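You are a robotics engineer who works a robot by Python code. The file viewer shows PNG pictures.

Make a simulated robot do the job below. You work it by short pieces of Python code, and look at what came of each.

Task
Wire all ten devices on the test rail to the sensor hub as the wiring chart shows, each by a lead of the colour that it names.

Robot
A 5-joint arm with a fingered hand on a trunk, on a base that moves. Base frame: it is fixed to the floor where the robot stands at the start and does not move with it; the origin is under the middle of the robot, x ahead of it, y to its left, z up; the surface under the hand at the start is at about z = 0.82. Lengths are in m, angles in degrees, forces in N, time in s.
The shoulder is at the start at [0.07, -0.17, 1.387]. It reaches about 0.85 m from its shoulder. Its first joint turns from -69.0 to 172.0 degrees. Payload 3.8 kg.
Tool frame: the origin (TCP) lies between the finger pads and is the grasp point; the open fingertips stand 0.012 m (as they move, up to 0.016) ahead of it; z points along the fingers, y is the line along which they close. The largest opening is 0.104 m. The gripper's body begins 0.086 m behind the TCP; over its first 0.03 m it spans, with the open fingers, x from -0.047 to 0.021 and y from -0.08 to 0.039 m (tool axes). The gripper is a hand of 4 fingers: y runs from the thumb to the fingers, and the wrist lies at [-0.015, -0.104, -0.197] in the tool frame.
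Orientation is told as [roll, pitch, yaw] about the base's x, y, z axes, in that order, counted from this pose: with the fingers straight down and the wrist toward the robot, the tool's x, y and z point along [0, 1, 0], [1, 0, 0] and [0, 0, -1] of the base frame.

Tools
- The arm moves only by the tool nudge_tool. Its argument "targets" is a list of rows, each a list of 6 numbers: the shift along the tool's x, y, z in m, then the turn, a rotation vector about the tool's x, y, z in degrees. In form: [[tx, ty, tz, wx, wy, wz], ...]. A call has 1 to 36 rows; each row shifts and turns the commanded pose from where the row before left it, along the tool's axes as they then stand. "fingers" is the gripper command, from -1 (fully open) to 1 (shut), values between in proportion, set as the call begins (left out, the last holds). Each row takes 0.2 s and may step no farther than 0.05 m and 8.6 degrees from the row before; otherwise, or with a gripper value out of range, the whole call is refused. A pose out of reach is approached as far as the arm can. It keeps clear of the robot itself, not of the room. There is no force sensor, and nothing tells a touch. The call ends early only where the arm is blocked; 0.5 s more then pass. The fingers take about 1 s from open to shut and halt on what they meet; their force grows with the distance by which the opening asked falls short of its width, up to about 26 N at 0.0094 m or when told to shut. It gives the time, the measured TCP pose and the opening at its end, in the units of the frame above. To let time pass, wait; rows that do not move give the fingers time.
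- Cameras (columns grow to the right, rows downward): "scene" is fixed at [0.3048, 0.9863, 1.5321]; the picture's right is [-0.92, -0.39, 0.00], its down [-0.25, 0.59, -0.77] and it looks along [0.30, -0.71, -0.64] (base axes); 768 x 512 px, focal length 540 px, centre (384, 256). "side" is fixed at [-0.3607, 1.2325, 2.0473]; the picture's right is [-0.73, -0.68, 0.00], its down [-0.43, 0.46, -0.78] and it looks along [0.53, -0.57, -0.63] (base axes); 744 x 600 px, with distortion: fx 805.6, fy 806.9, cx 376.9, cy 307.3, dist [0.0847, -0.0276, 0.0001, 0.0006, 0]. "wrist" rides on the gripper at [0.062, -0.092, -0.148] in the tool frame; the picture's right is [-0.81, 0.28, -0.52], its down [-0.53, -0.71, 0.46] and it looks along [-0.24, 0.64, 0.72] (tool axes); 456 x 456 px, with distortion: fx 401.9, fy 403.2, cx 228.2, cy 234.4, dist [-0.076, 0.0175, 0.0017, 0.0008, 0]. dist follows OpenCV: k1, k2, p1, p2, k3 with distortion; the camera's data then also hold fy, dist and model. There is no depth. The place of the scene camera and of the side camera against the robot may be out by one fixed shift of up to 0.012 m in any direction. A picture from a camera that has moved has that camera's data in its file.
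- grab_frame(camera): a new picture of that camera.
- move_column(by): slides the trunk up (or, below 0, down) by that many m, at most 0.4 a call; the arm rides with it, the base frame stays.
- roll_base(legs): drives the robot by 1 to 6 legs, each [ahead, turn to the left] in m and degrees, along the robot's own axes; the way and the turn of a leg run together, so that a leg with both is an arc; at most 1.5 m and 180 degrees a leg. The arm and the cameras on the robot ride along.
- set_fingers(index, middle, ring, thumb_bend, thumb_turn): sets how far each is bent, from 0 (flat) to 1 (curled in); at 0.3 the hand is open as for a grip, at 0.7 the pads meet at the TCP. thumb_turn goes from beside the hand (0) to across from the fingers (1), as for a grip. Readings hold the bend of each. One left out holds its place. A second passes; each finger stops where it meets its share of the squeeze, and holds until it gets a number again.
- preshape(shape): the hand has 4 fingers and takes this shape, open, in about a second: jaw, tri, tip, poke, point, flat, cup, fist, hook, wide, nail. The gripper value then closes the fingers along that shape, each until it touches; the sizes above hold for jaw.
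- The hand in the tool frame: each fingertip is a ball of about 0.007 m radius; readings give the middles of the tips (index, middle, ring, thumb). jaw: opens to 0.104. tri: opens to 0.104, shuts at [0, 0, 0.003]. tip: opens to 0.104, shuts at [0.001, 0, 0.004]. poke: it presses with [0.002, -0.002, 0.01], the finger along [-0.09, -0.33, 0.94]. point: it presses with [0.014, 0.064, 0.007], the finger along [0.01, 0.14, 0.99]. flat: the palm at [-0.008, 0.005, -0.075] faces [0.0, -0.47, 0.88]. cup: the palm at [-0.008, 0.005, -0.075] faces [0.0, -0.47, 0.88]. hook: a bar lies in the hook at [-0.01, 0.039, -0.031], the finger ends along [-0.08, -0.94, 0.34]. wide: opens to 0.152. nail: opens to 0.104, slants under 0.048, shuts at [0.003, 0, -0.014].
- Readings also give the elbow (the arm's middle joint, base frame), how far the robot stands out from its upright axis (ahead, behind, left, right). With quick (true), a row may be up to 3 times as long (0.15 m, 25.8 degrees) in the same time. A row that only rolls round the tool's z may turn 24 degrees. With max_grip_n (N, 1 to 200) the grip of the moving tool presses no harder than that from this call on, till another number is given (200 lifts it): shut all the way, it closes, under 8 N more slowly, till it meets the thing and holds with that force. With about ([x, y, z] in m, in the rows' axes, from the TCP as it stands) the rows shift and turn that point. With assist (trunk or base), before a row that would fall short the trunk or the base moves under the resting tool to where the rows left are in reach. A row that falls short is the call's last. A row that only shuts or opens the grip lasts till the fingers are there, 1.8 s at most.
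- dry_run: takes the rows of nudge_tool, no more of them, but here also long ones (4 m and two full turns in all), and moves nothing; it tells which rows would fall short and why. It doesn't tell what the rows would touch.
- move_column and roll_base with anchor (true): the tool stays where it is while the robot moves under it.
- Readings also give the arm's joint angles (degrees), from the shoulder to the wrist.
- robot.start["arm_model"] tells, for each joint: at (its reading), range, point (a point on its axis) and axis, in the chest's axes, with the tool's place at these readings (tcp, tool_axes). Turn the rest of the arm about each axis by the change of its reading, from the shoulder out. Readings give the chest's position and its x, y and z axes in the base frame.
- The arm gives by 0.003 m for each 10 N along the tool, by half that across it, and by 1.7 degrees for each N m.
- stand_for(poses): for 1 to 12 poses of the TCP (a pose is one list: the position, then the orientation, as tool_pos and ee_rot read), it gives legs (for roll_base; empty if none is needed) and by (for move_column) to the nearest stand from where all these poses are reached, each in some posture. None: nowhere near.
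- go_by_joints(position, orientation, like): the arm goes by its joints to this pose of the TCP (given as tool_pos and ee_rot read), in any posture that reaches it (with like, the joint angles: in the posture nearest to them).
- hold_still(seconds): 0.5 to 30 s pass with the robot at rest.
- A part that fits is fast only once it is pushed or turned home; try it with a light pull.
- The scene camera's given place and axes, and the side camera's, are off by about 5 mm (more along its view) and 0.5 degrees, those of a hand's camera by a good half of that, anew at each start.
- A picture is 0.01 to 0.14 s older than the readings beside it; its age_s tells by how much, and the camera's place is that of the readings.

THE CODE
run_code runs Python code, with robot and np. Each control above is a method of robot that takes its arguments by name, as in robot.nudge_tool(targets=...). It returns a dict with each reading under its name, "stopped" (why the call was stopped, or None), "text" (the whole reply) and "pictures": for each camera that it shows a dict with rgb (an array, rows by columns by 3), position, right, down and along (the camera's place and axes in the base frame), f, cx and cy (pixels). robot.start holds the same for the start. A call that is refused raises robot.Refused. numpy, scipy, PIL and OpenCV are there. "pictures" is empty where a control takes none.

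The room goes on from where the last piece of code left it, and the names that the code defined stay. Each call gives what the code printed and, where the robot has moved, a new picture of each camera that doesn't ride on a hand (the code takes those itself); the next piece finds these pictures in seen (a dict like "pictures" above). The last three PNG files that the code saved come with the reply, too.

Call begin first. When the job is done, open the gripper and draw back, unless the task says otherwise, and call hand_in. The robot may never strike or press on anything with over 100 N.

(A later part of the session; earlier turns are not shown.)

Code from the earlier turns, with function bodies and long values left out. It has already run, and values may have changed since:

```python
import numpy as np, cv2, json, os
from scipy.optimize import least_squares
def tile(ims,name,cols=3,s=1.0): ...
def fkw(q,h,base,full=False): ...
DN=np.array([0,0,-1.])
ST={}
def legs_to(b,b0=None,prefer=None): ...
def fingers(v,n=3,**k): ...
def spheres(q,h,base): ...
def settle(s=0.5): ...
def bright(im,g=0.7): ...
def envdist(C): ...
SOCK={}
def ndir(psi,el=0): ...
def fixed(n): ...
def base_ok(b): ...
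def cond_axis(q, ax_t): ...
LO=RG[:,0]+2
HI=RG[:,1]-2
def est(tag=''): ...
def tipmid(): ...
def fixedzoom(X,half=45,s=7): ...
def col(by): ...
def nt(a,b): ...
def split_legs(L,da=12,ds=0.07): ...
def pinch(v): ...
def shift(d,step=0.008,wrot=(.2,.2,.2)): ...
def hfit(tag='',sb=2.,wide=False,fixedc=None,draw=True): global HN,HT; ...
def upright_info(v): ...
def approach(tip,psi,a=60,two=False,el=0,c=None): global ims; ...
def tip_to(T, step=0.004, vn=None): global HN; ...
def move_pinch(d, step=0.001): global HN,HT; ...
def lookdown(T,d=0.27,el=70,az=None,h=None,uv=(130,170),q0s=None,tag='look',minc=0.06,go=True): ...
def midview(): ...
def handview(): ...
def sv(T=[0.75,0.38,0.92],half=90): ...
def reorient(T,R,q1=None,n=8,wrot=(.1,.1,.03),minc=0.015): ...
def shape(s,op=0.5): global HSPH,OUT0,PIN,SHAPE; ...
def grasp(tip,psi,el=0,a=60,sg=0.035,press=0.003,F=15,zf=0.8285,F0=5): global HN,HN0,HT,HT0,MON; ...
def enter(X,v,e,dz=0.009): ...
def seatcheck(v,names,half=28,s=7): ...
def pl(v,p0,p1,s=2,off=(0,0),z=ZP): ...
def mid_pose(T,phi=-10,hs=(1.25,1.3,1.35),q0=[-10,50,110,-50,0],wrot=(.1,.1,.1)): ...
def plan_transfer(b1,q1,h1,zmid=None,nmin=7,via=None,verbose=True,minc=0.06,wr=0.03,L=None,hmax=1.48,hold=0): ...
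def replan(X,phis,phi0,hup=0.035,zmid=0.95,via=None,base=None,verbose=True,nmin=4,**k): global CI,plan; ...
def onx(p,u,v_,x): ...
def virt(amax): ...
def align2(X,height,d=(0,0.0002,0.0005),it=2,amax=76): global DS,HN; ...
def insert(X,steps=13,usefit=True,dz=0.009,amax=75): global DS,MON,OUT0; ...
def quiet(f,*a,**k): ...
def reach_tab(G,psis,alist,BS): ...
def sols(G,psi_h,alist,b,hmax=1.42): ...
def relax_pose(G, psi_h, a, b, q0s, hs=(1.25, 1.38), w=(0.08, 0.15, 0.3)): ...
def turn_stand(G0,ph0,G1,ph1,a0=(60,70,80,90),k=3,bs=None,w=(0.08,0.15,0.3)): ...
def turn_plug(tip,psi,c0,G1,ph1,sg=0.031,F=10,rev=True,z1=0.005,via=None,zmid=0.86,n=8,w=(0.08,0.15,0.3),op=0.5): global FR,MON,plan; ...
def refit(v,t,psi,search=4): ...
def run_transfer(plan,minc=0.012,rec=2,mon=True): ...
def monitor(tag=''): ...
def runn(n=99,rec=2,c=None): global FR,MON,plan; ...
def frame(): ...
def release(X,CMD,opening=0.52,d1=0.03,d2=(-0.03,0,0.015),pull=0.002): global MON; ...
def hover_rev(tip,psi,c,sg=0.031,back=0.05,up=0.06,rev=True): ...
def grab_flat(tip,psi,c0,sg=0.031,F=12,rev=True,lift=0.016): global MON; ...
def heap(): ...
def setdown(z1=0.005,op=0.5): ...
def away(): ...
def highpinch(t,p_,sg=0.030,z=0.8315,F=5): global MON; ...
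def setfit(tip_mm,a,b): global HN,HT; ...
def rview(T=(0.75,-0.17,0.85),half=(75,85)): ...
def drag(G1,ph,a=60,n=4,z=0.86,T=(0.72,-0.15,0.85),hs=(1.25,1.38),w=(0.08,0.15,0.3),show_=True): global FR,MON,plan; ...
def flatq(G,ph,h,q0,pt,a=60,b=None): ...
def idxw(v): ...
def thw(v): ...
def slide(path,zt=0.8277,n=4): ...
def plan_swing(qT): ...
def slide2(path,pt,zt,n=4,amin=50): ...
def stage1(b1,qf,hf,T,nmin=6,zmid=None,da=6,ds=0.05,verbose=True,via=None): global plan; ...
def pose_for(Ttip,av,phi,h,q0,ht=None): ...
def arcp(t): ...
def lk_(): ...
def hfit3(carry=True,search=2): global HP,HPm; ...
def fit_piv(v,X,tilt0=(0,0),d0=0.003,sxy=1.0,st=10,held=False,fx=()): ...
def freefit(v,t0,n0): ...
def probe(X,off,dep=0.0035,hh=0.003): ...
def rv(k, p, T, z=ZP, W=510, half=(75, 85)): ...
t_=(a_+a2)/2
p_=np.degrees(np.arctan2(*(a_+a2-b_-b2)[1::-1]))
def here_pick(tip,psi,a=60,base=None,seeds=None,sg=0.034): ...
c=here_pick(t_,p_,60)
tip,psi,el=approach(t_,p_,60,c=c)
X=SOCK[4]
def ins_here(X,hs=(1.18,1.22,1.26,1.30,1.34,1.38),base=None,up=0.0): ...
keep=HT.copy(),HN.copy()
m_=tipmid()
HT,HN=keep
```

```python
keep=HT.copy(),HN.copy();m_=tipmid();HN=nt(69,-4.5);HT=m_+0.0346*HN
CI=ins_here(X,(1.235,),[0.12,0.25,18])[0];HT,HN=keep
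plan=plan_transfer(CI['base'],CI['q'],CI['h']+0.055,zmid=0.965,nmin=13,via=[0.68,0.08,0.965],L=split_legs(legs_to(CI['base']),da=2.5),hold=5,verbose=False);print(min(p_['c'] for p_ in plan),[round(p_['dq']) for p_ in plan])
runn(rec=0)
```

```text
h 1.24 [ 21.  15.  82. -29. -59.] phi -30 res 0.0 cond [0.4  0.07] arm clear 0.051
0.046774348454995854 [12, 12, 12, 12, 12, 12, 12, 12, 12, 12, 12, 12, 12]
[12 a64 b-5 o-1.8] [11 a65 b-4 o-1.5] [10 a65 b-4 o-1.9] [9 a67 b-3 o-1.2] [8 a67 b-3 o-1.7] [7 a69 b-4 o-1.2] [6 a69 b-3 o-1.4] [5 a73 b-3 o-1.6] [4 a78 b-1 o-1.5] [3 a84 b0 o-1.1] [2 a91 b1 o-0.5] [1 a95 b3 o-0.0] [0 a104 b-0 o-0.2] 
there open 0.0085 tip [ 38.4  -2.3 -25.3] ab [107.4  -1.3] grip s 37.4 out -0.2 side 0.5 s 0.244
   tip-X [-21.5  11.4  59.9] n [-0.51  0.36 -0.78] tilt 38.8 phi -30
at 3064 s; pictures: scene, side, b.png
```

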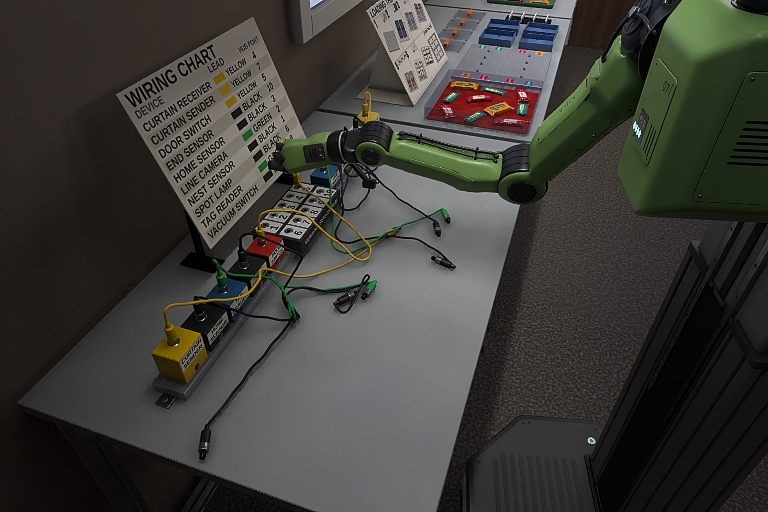

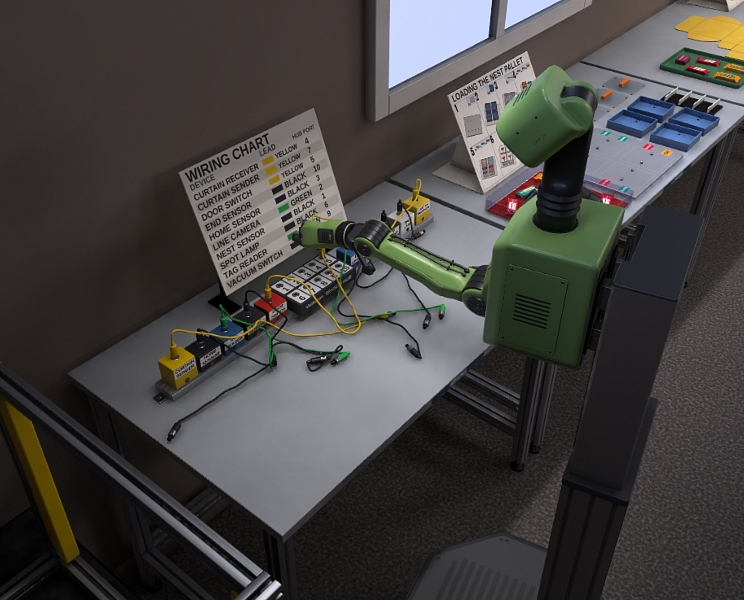

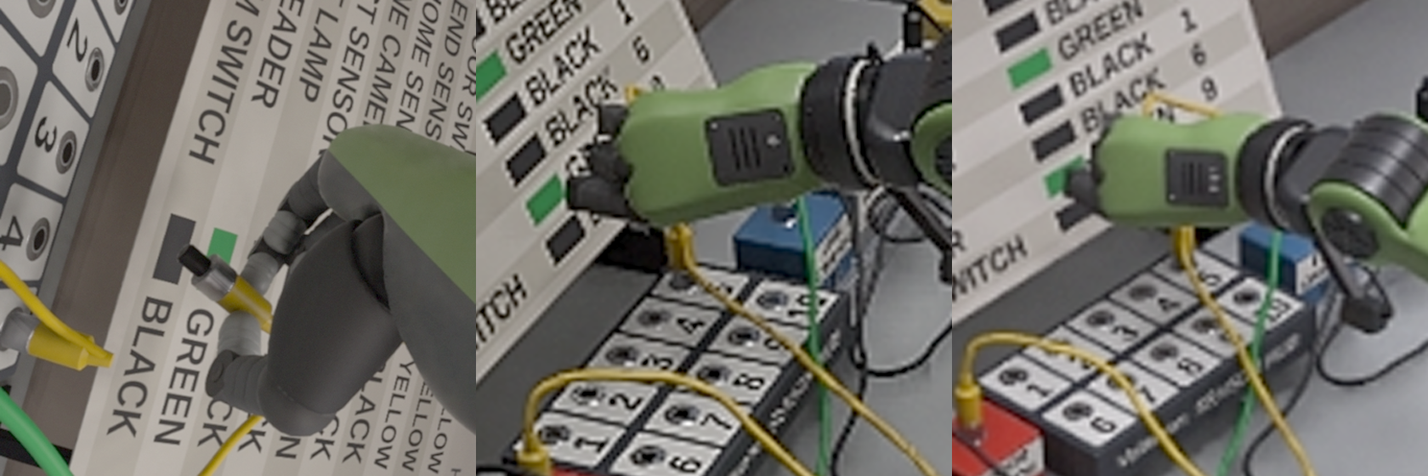

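```python
def pivot(Xp,tend,dep=0.0032,dt=7,stop_open=0.0068):
    # the nose is caught in the mouth of Xp; the pinch goes on an arc until the plug leans tend degrees
    global HT,HN
    v=est();m=tipmid();s=(HT-m)@HN;nw=v['Rm']@HN;zt=v['Rm'][:,2];u=np.r_[zt[:2],0];u/=np.linalg.norm(u);w=np.array([-u[1],u[0],0]);t=np.degrees(np.arctan2(-nw@u,-nw[2]));side=-nw@w
    P=lambda t:s*(np.sin(np.radians(t))*u+np.cos(np.radians(t))*np.array([0,0,1.]))
    e=Xp+[0,0,0.004]-(v['Pm']+v['Rm']@HT);move_pinch(e,0.002);settle();v=est();e=Xp+[0,0.0002,0.004]+0.0005*u-(v['Pm']+v['Rm']@HT)
    move_pinch(e+[0,0,-0.004-dep]);settle();v=est();print('start tilt %.0f'%t,'tip',np.round((v['Pm']+v['Rm']@HT-Xp)*1000,1),ST['r']['opening'])
    x=np.r_[np.degrees(np.arctan(-nw[:2]/-nw[2])),1.5,0,0];t0=t;n_=int(np.ceil((t0-tend)/dt));ts=np.linspace(t0,tend,n_+1)
    for k in range(n_):
        move_pinch(P(ts[k+1])-P(ts[k])-(0.0015*u if k==0 else 0));settle();v=est()
        g=np.degrees(np.arctan(np.tan(np.radians(ts[k+1]))*u[:2]+side*w[:2]));x,tt,nn=fit_piv(v,Xp,tuple(g),0.002,st=8,held=True);HT,HN=tt,nn
        if ST['r']['opening']<stop_open: print('creep');break
    return x
MON=[];Xp=SOCK[3]
v=est();e=Xp+[0,0,0.045]-(v['Pm']+v['Rm']@HT);move_pinch(np.r_[e[:2],0],0.003);col(e[2]);settle();v=hfit('over3',sb=3);col(-0.025);settle();v=hfit('over3',sb=2);upright_info(v);print(ST['h'],ST['q'])
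MON.append(cv2.resize(bright(v['rgb'],0.55),(456,456)));tile(MON,'b.png',3)
```

```text
over3 open 0.0083 tip [ 36.2  -5.2 -27.8] ab [113.7  -5.6] grip s 36.4 out 0.3 side -0.2 s 0.153
over3 open 0.0083 tip [ 34.6  -5.  -29.7] ab [120.2  -5.3] grip s 35.7 out 2.0 side -0.2 s 0.135
   tip-X [-4.5 35.5 26.2] n [-0.69  0.36 -0.63] tilt 51.1 phi -29
1.2502 [ 25.9  12.3  76.5 -27.  -61.8]
at 3074 s; pictures: scene, side, b.png
```

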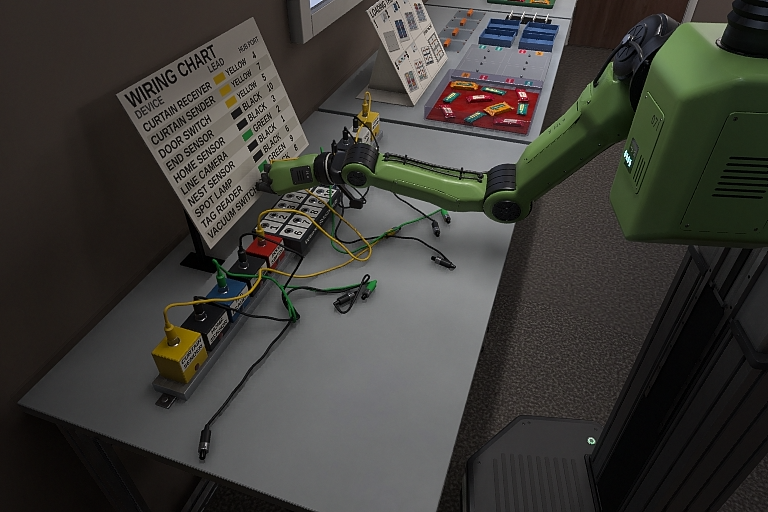

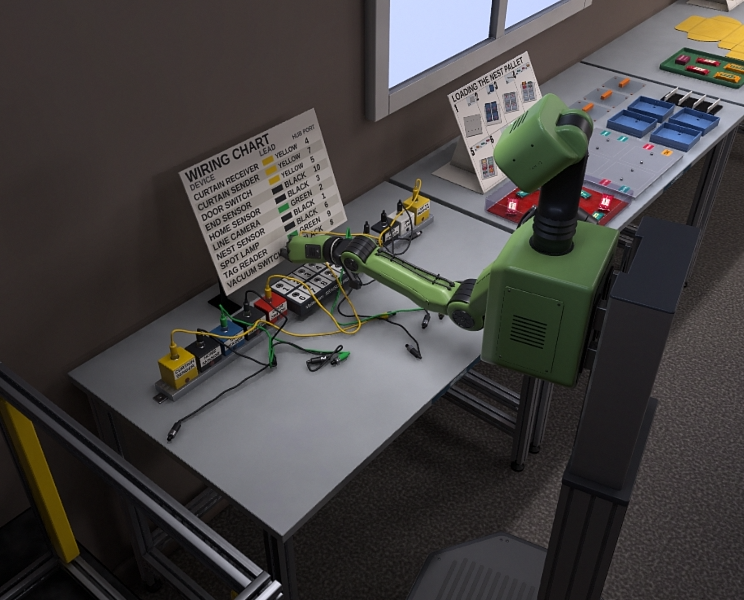

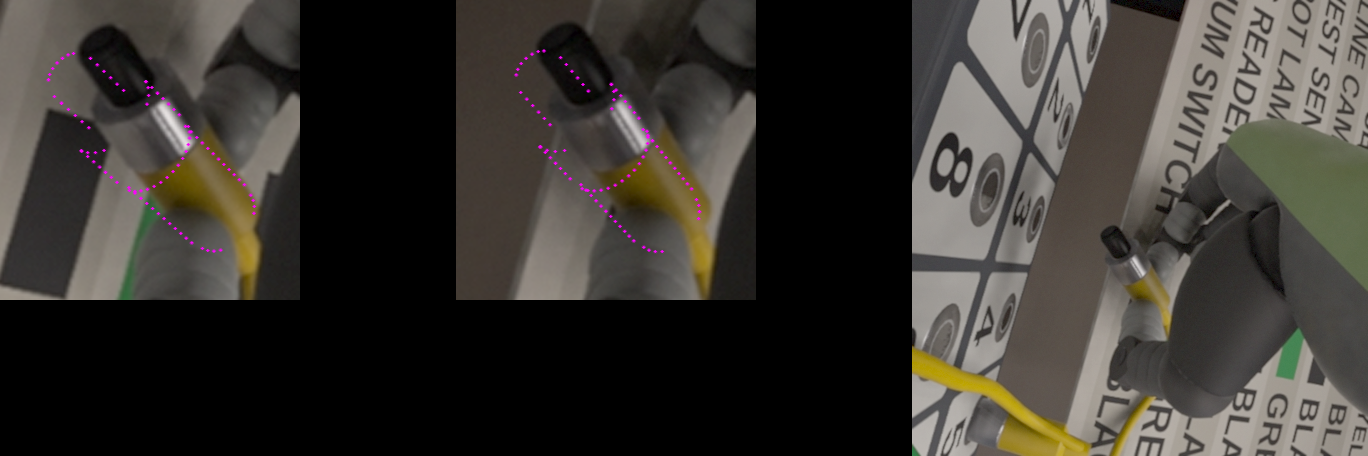

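```python
MON=[];move_pinch([-0.03,0,0.012],0.003);settle();setfit([29.5,-1,-34],126,0);HT0,HN0=HT.copy(),HN.copy();v=hfit('w',sb=3,wide=True)
Xp=SOCK[8];keep=HT.copy(),HN.copy()
for h in (1.24,1.28,1.32):
    HN=nt(84,0);HT=tipmid();o=ins_here(Xp+[0.022,-0.008,0.05],(h,))
HT,HN=keep;tile(MON,'b.png',3)
```

```text
w open 0.0084 tip [ 33.6   1.4 -33.4] ab [125.    3.1] grip s 36.7 out 1.4 side 0.9 s 0.262
h 1.24 [ 14.  13.  89. -18. -74.] phi -24 res 0.0 cond [0.37 0.05] arm clear 0.038
h 1.28 [ 13.  12.  82. -10. -75.] phi -23 res 0.0 cond [0.4  0.05] arm clear 0.076
h 1.32 [ 14.  11.  73.  -2. -76.] phi -23 res 0.0 cond [0.44 0.04] arm clear 0.091
at 3081 s; pictures: scene, side, b.png
```

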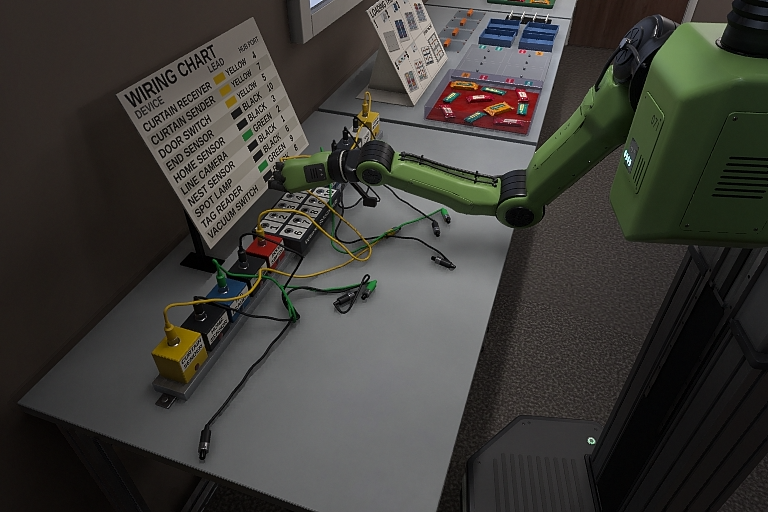

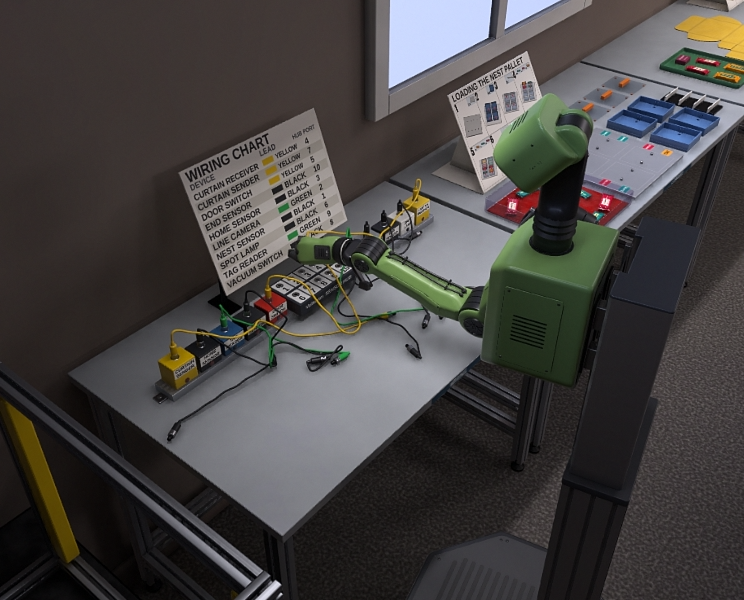

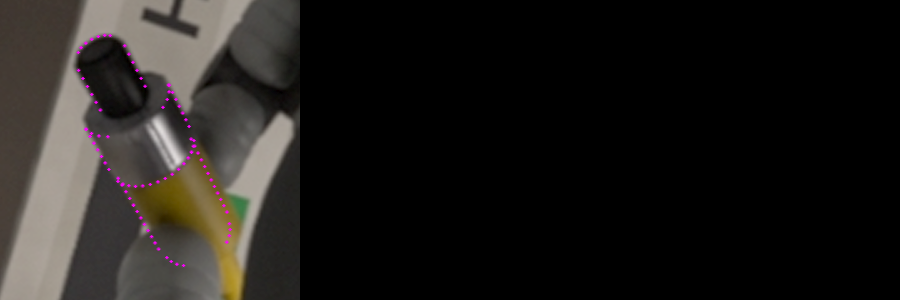

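```python
MON=[]
for k in range(2): col(0.022);move_pinch([-0.008,0,-0.022],0.004)
tip_to(Xp+[0,0,0.03],0.003,vn=nt(84,2));v=hfit('lvl',sb=3);upright_info(v);print(v['position'],ST['q'],ST['h'])
MON.append(cv2.resize(bright(v['rgb'],0.55),(456,456)));tile(MON,'b.png',3)
```

```text
lvl open 0.0084 tip [ 33.1   1.2 -33.7] ab [125.    2.4] grip s 36.5 out 1.3 side 1.2 s 0.275
   tip-X [-57.3  34.4  28.7] n [-0.6   0.28 -0.75] tilt 41.2 phi -24
[0.6773 0.1395 0.8925] [ 13.4  11.7  81.4 -11.4 -76.4] 1.2931
at 3088 s; pictures: scene, side, b.png
```

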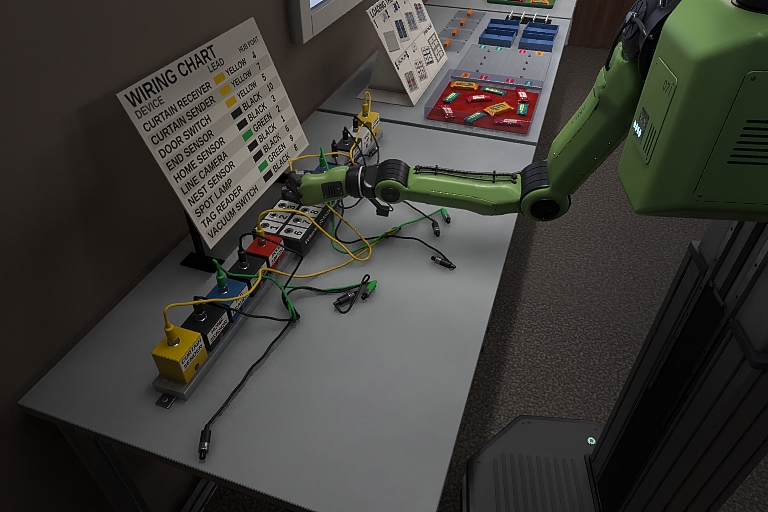

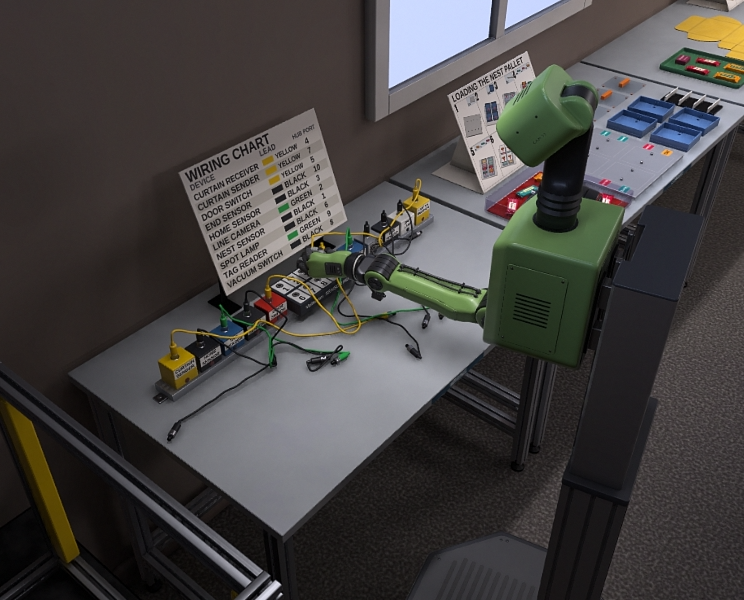

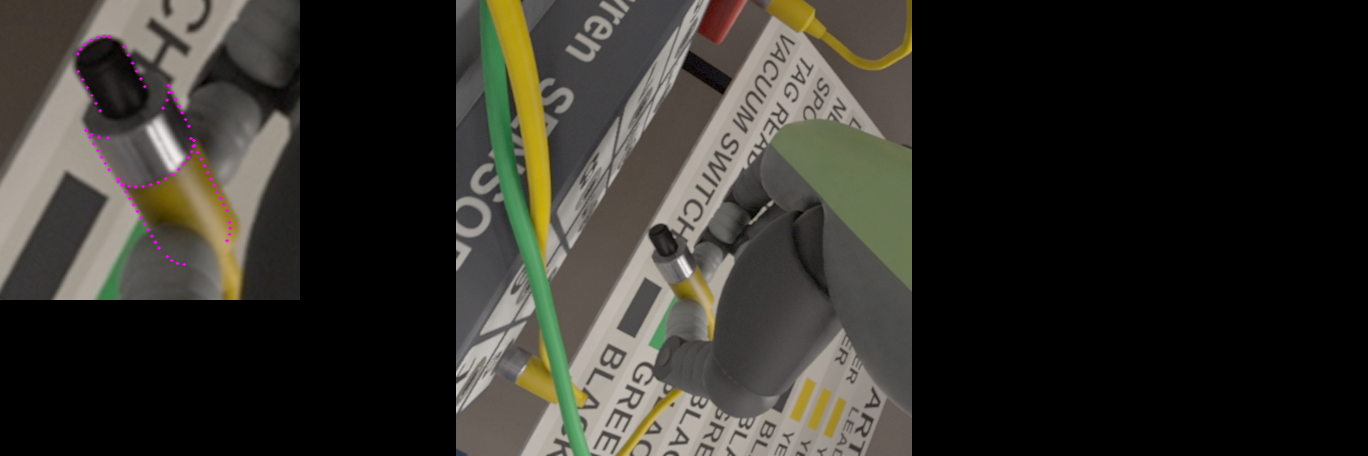

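```python
MON=[];col(-0.018);settle();x=pivot(Xp,13);tile(MON,'b.png',4,1.0)
```

```text
start tilt 41 tip [-0.2 -1.2 -3.7] 0.0078
tilt [ 29.  -18.3] depth 1.0 off [ 0.7 -0.3] | tip [ 32.6   1.6 -29.1] ab [116.5   5.8] grip s 33.5 out -0.8 side -0.1 sc 0.18 open 0.008 pinch [16.4 -9.5 26.9]
tilt [ 28.  -15.1] depth -0.1 off [-0.4  0.4] | tip [ 32.7   1.9 -27.3] ab [114.8   4. ] grip s 32.8 out -0.0 side 1.4 sc 0.18 open 0.008 pinch [14.  -8.5 28.2]
tilt [ 12.8 -10.5] depth 5.0 off [0.2 0.2] | tip [ 39.    1.9 -24.5] ab [100.    6.5] grip s 37.4 out -4.5 side -0.6 sc 0.16 open 0.008 pinch [11.4 -6.8 29.9]
tilt [  9.3 -11.1] depth 3.3 off [-0.6  1.8] | tip [ 38.2   4.  -21.2] ab [97.1  8.6] grip s 36.2 out -3.3 side 0.4 sc 0.15 open 0.008 pinch [ 7.4 -6.  31.2]
tilt [13.6 -6.3] depth -1.4 off [-0.6 -0.2] | tip [ 34.4   1.3 -16.2] ab [99.1  2.4] grip s 32.0 out 2.5 side 1.6 sc 0.14 open 0.008 pinch [ 4.4 -4.3 32.8]
at 3102 s; pictures: scene, side, b.png
```

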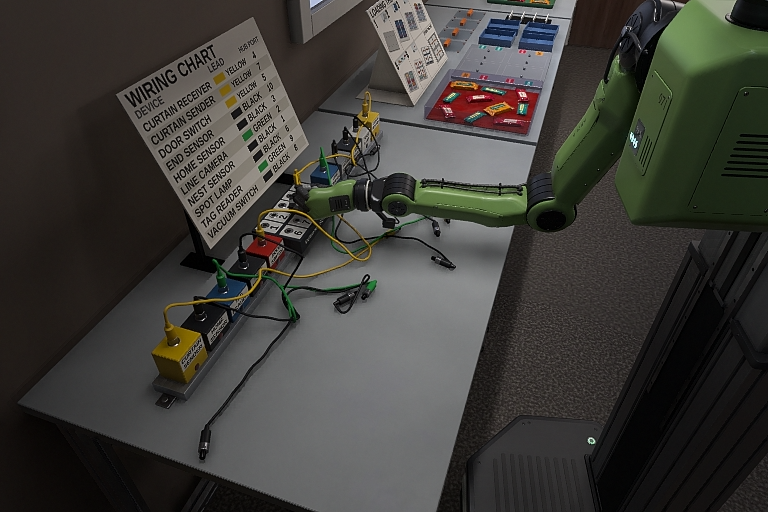

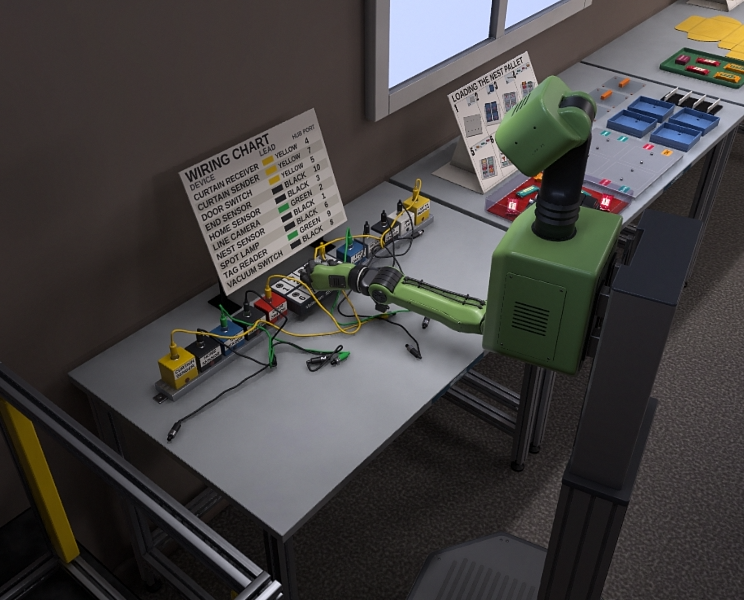

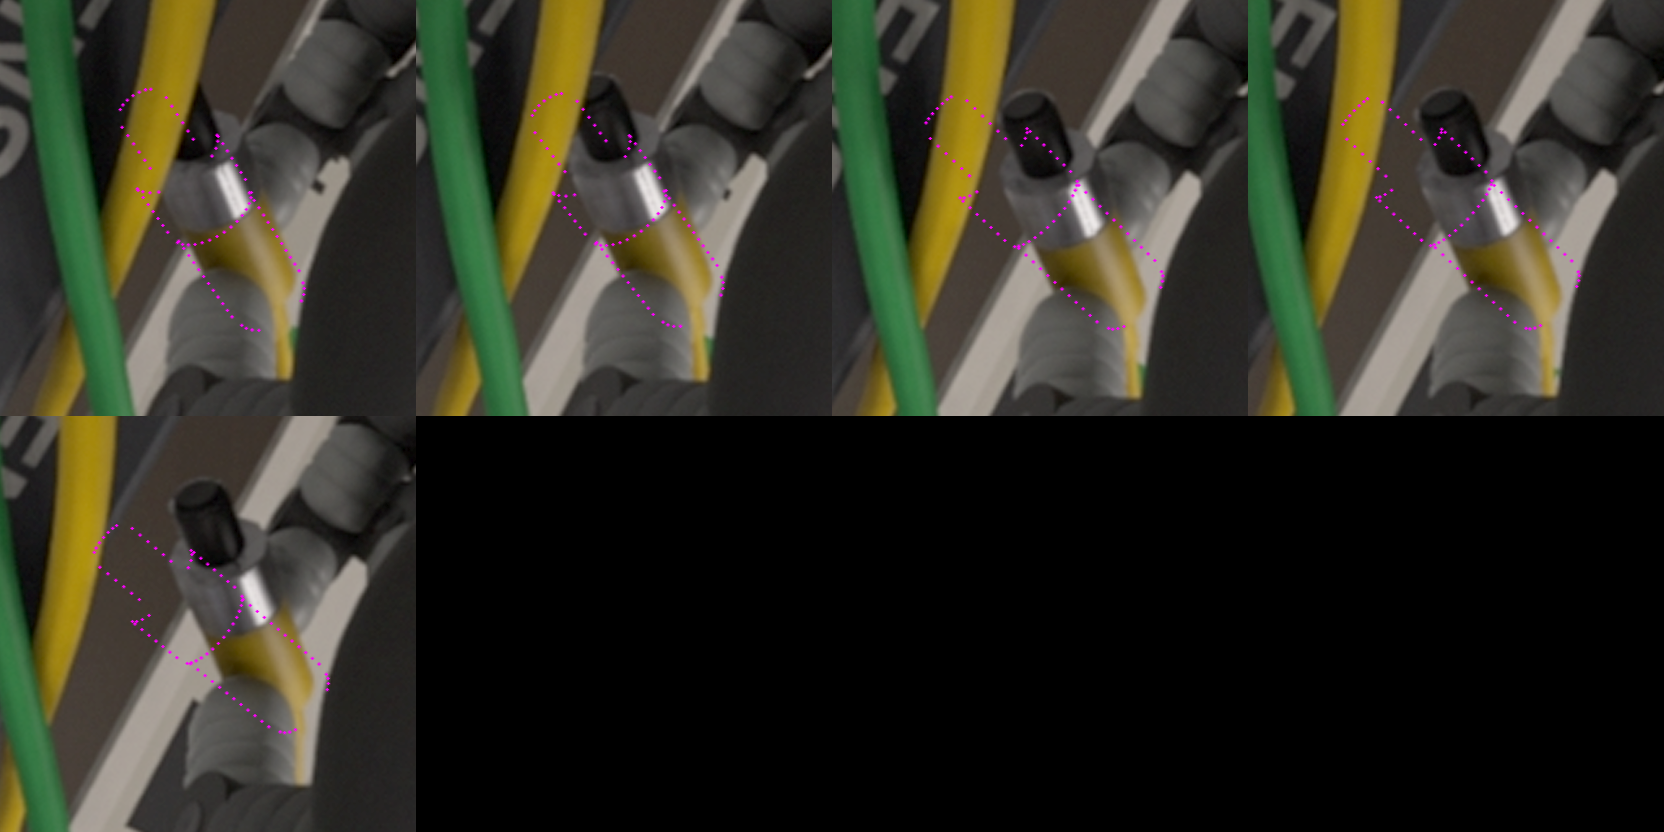

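```python
col(0.035);setfit([30,0,-38],132,2)
b1=np.array([0.12,0.25,30.]);en=relax_pose(np.r_[0.60,-0.16,0.8285],110,85,b1,[np.array([-45,63,63,29,105.])],hs=(1.33,));print(np.round(en['q']),en['h'],en['er'])
plan=plan_transfer(b1,en['q'],en['h']+0.03,zmid=0.95,nmin=12,via=[0.68,0.08,0.95],L=split_legs(legs_to(b1),da=2.5),hold=1,verbose=False,minc=0.04);print(min(p_['c'] for p_ in plan))
FR=[];run_transfer(plan,rec=0,mon=False);settle();v=est();print(pinch(v),ST['r']['opening']);tile([cv2.resize(bright(v['rgb'],0.6),(600,600))]+rview((0.72,-0.1,0.85)),'b.png',3,0.85)
```

```text
[-52.  68.  67.  20.  79.] 1.3386665187320417 [ 0.1684 -0.155  -0.0072]
0.04531101637751601
[ 0.6012 -0.1574  0.8584] 0.0083
at 3139 s; pictures: scene, side, b.png
```

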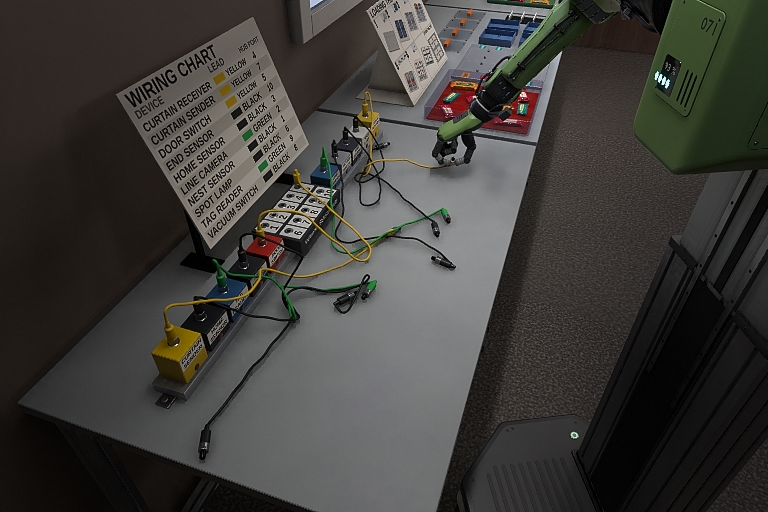

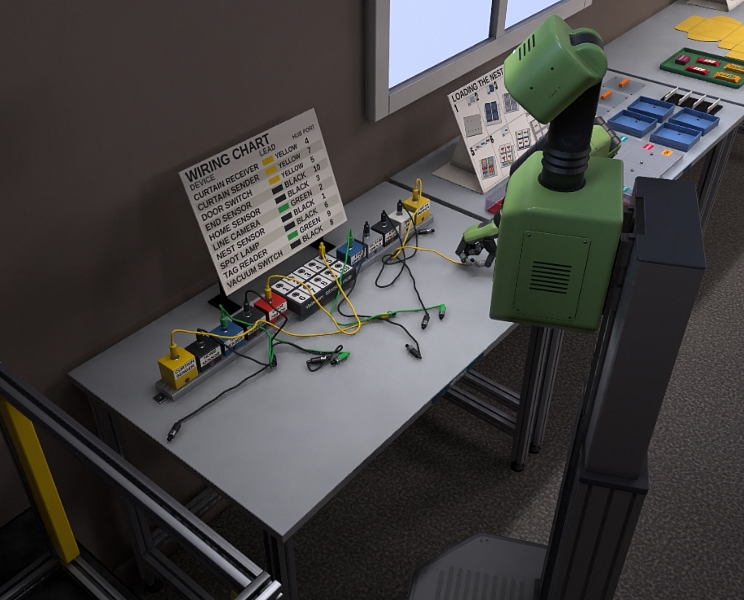

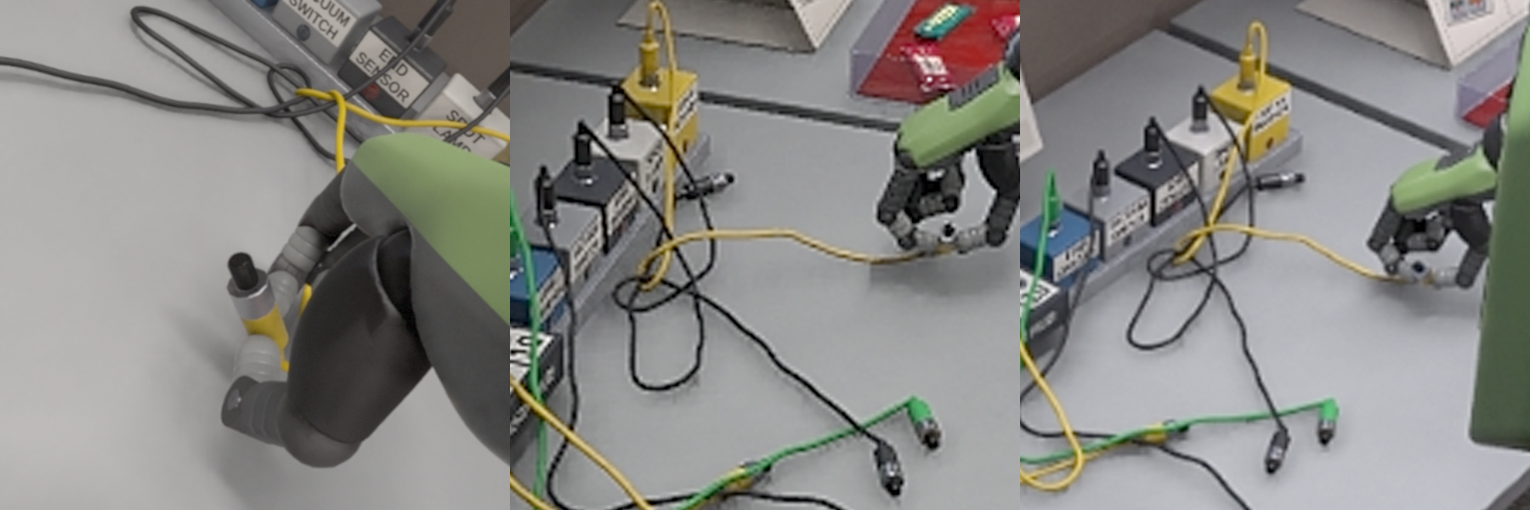

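```python
col(-0.010);shift(0.012*ndir(110)+[0,0,-0.008],0.003);shift(0.012*ndir(110)+[0,0,-0.009],0.003);settle();v=est();print(pinch(v));fingers(0.1,6);settle();col(0.03);col(0.06);settle();v=est();MON=[cv2.resize(bright(v['rgb'],0.6),(600,600))]
tile(MON+rview((0.72,-0.1,0.85)),'b.png',3,0.85)
```

```text
[ 0.5924 -0.1338  0.831 ]
at 3150 s; pictures: scene, side, b.png
```

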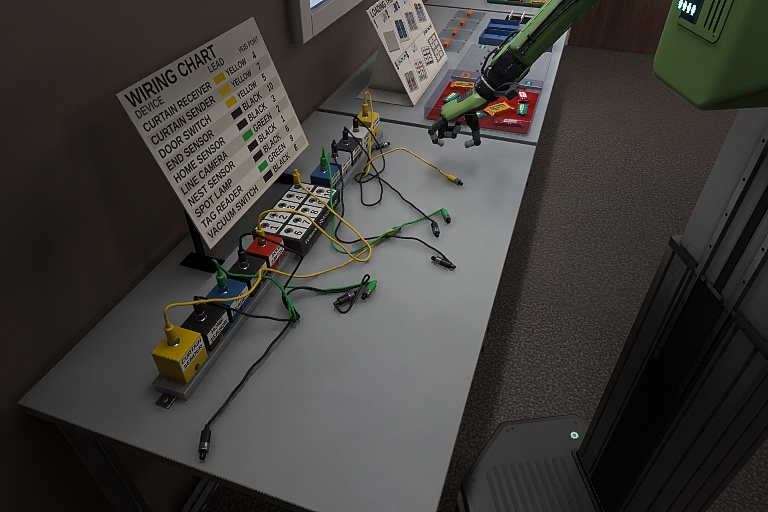

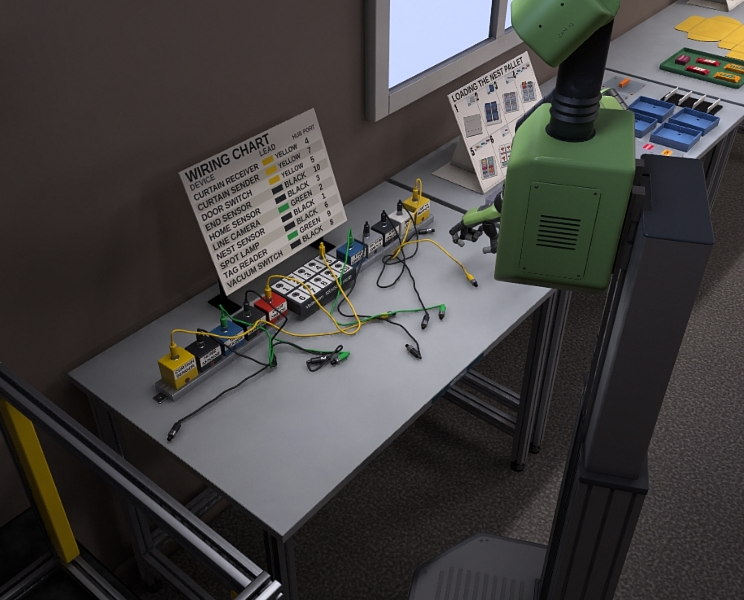

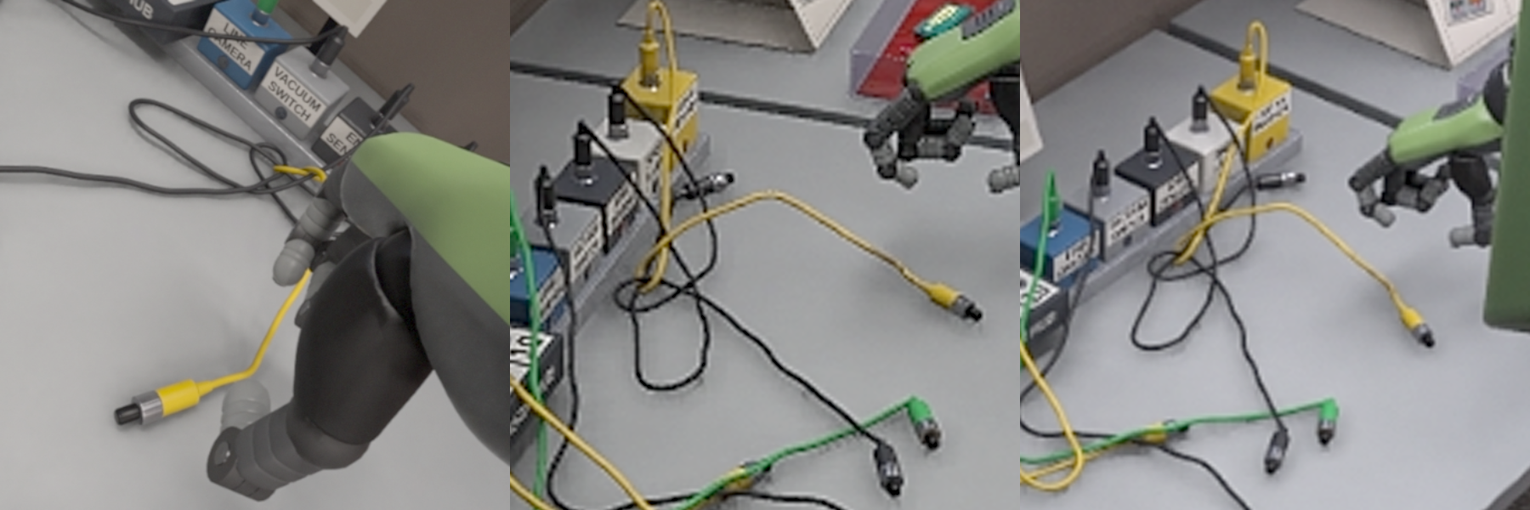

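```python
ims=[];Tg=np.array([0.785,-0.075,0.835]);vv=[]
v=lookdown(Tg,0.19,65,uv=(130,170));vv.append(v)
v=lookdown(Tg,0.19,40,uv=(130,150));vv.append(v)
out=[]
for v in vv: out.append(cv2.resize(bright(v['rgb'],0.5)[:330,:330],(825,825),interpolation=cv2.INTER_CUBIC));print(v['position'])
tile(out,'b.png',2)
```

```text
look cost 2.06 [  2.  41.  60. -61.  49.] 1.44
look cost 0.47 [  6.  46.  74. -92.  44.] 1.33
[0.6958 0.0258 0.9874]
[0.7274 0.0497 0.9657]
at 3158 s; pictures: scene, side, b.png
```

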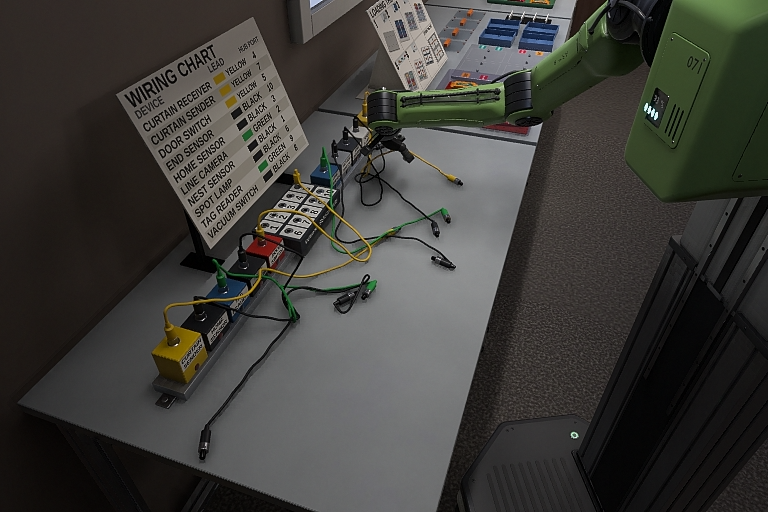

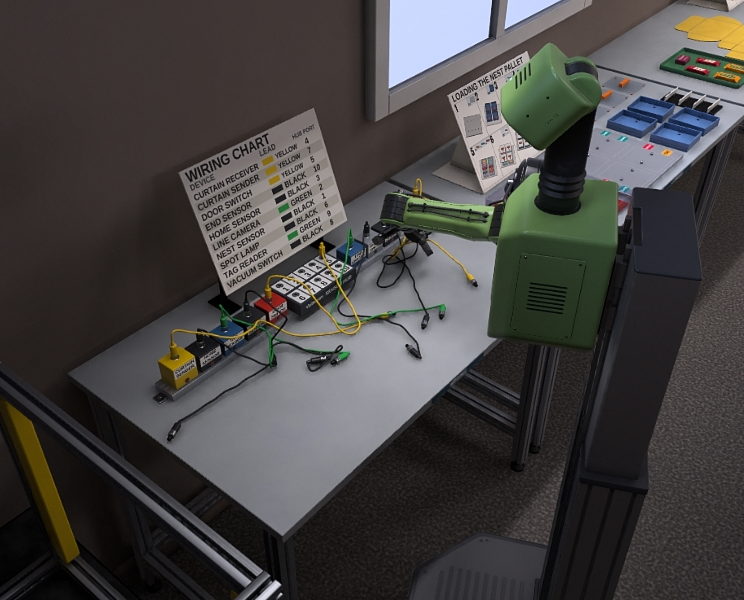

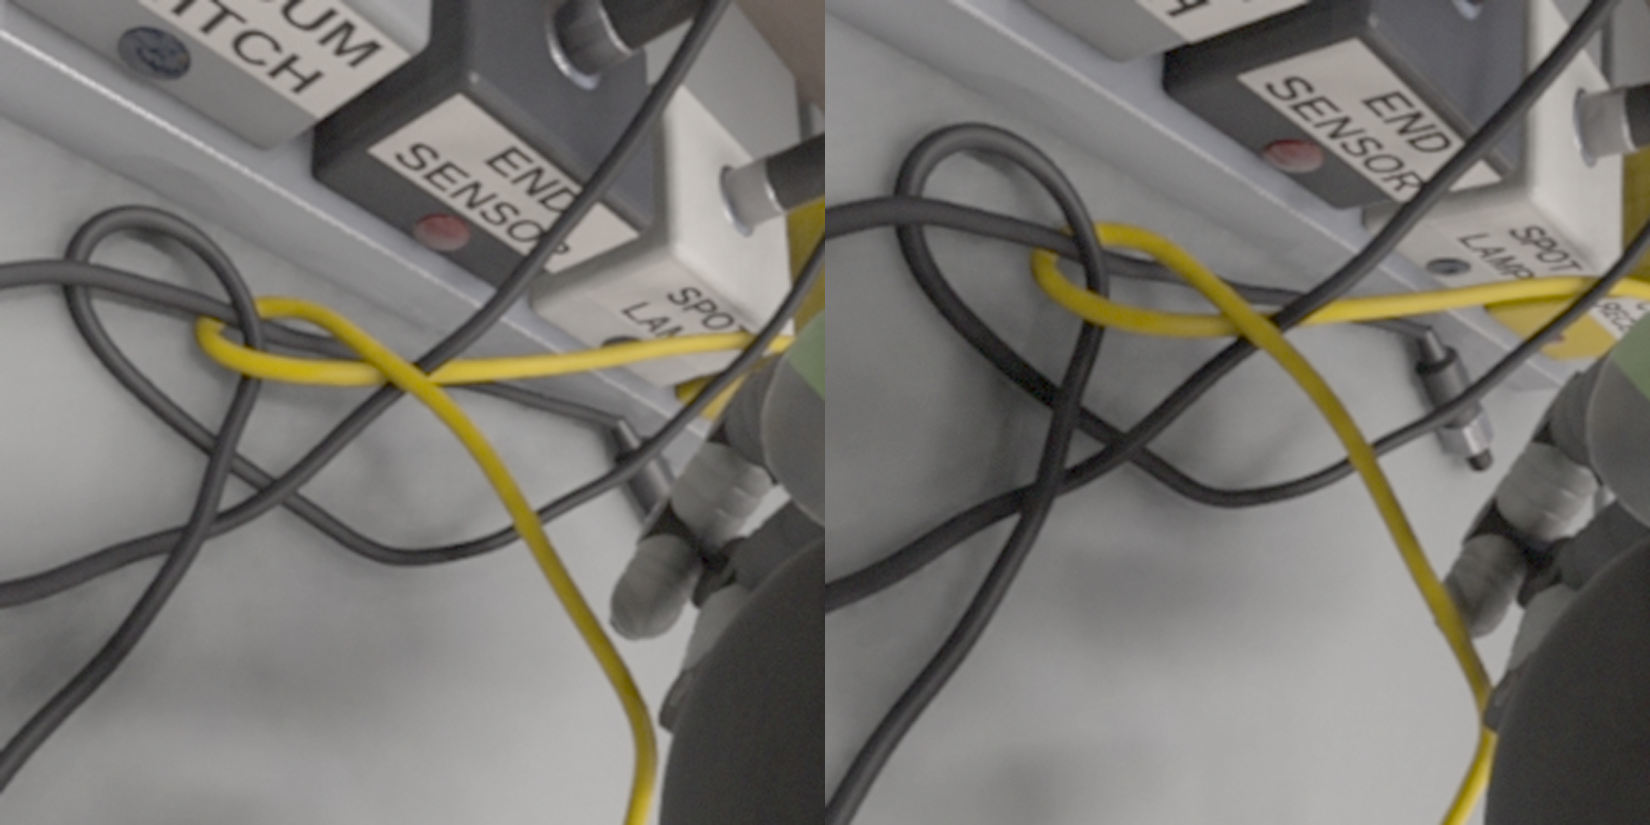

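```python
print({k:np.round(x_,3) for k,x_ in SOCK.items() if isinstance(k,str)})
ims=[];Tg=np.array([0.83,-0.22,0.89]);col(0.06)
v=lookdown(Tg,0.26,25,uv=(140,170));va=v;print(v['position'])
tile([cv2.resize(bright(v['rgb'],0.55),(684,684),interpolation=cv2.INTER_CUBIC)]+[cv2.resize(x_,(684,684),interpolation=cv2.INTER_CUBIC) for x_ in fixedzoom(Tg,38)],'b.png',3,0.8)
```

```text
{'sender': array([0.815, 0.596, 0.898]), 'home': array([0.82 , 0.528, 0.885]), 'tag': array([0.824, 0.46 , 0.885]), 'nest': array([0.829, 0.393, 0.885]), 'door': array([0.833, 0.325, 0.885]), 'camera': array([0.852, 0.039, 0.885]), 'vacuum': array([ 0.857, -0.028,  0.885]), 'end': array([ 0.861, -0.096,  0.885]), 'lamp': array([ 0.866, -0.164,  0.885]), 'receiver': array([ 0.87 , -0.232,  0.898])}
look cost 0.09 [-11.  62.  84. -82.  50.] 1.33
[ 0.7041 -0.0248  1.004 ]
at 3163 s; pictures: scene, side, b.png
```

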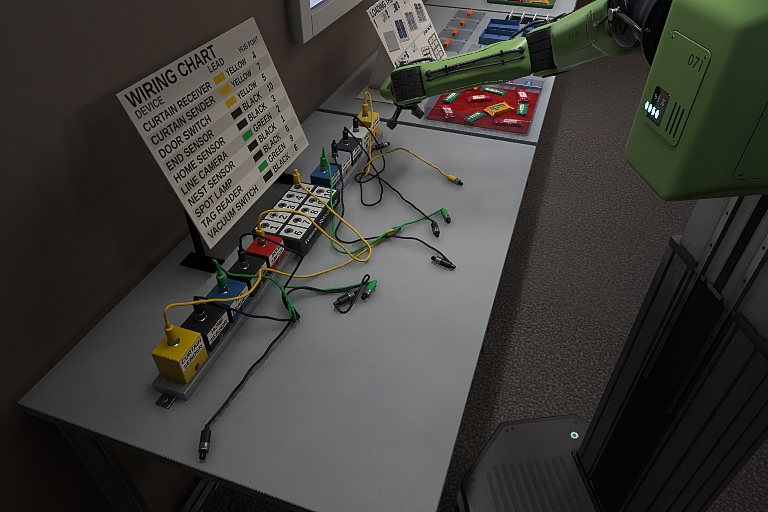

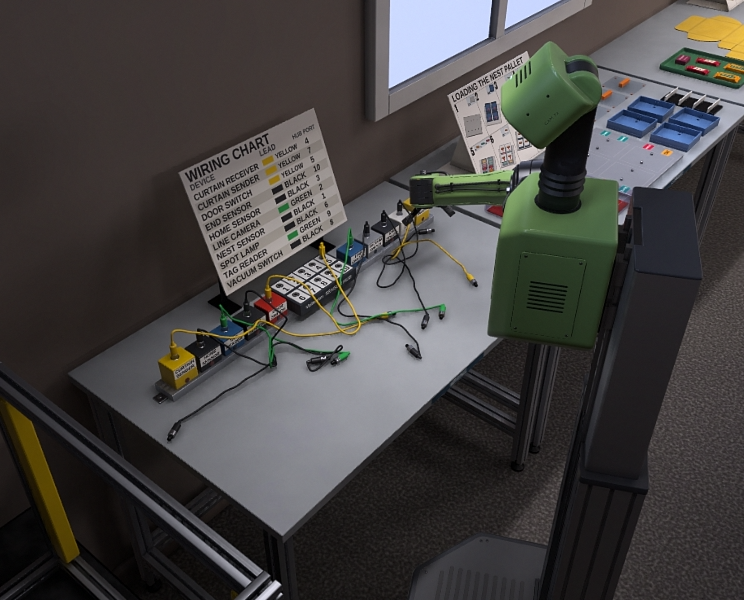

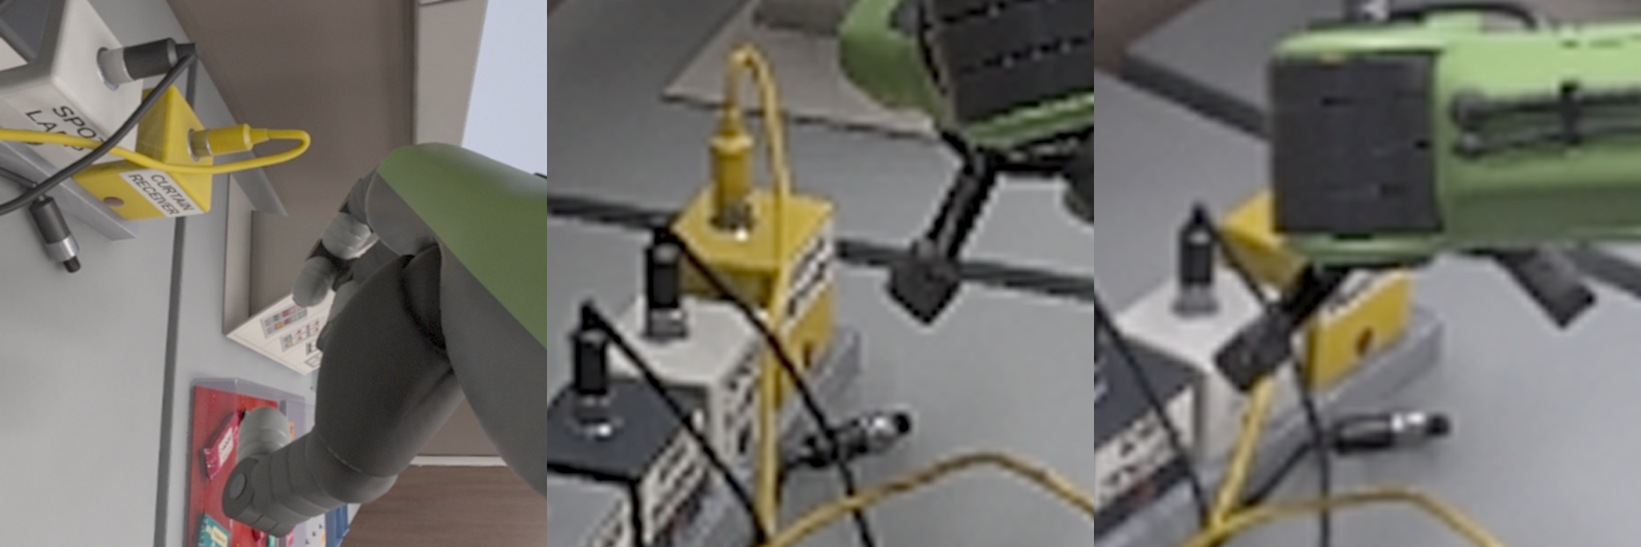

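```python
cs=fixed('scene');keep=HT.copy(),HN.copy()
for a_ in (50,65):
  for b in ([0.12,0.25,30],[0.12,0.25,10],[0.12,0.25,-5]):
    HN=nt(a_,0);HT=np.array([0.002,0,-0.014]);print(a_,b);ins_here(np.array([0.83,-0.21,0.93]),(1.25,1.35),b)
HT,HN=keep
```

```text
50 [0.12, 0.25, 30]
h 1.25 [ 12.  59.  65. -67.  14.] phi -100 res 0.0 cond [0.5  0.29] arm clear 0.136
h 1.35 [  0.  56.  57. -34.  11.] phi -77 res 0.0 cond [0.76 0.32] arm clear 0.163
50 [0.12, 0.25, 10]
h 1.25 [ 31.  36.  66. -50. -27.] phi -76 res 0.0 cond [0.52 0.12] arm clear 0.141
h 1.35 [ 30.  33.  48. -28. -30.] phi -71 res 0.0 cond [0.76 0.1 ] arm clear 0.170
50 [0.12, 0.25, -5]
h 1.25 [ 44.  17.  55. -42. -49.] phi -69 res 0.0 cond [0.62 0.09] arm clear 0.149
h 1.35 [ 49.  15.  26. -17. -51.] phi -67 res 0.0 cond [1.74 0.08] arm clear 0.173
65 [0.12, 0.25, 30]
h 1.25 [-15.  71.  76. -46.  20.] phi -74 res 2.3 cond [103.88  42.19] arm clear 0.149
h 1.35 [ -6.  58.  39.  24. -11.] phi -33 res 0.0 cond [0.6  0.43] arm clear 0.153
65 [0.12, 0.25, 10]
h 1.25 [ 22.  39.  71. -32. -36.] phi -61 res 0.0 cond [0.51 0.1 ] arm clear 0.127
h 1.35 [ 24.  33.  49. -10. -42.] phi -57 res 0.0 cond [0.74 0.1 ] arm clear 0.153
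65 [0.12, 0.25, -5]
h 1.25 [ 38.  18.  59. -28. -60.] phi -61 res 0.0 cond [0.57 0.08] arm clear 0.123
h 1.35 [ 43.  15.  29.  -3. -63.] phi -59 res 0.0 cond [1.48 0.08] arm clear 0.153
at 3163 s; pictures: none, as the robot has not moved
```

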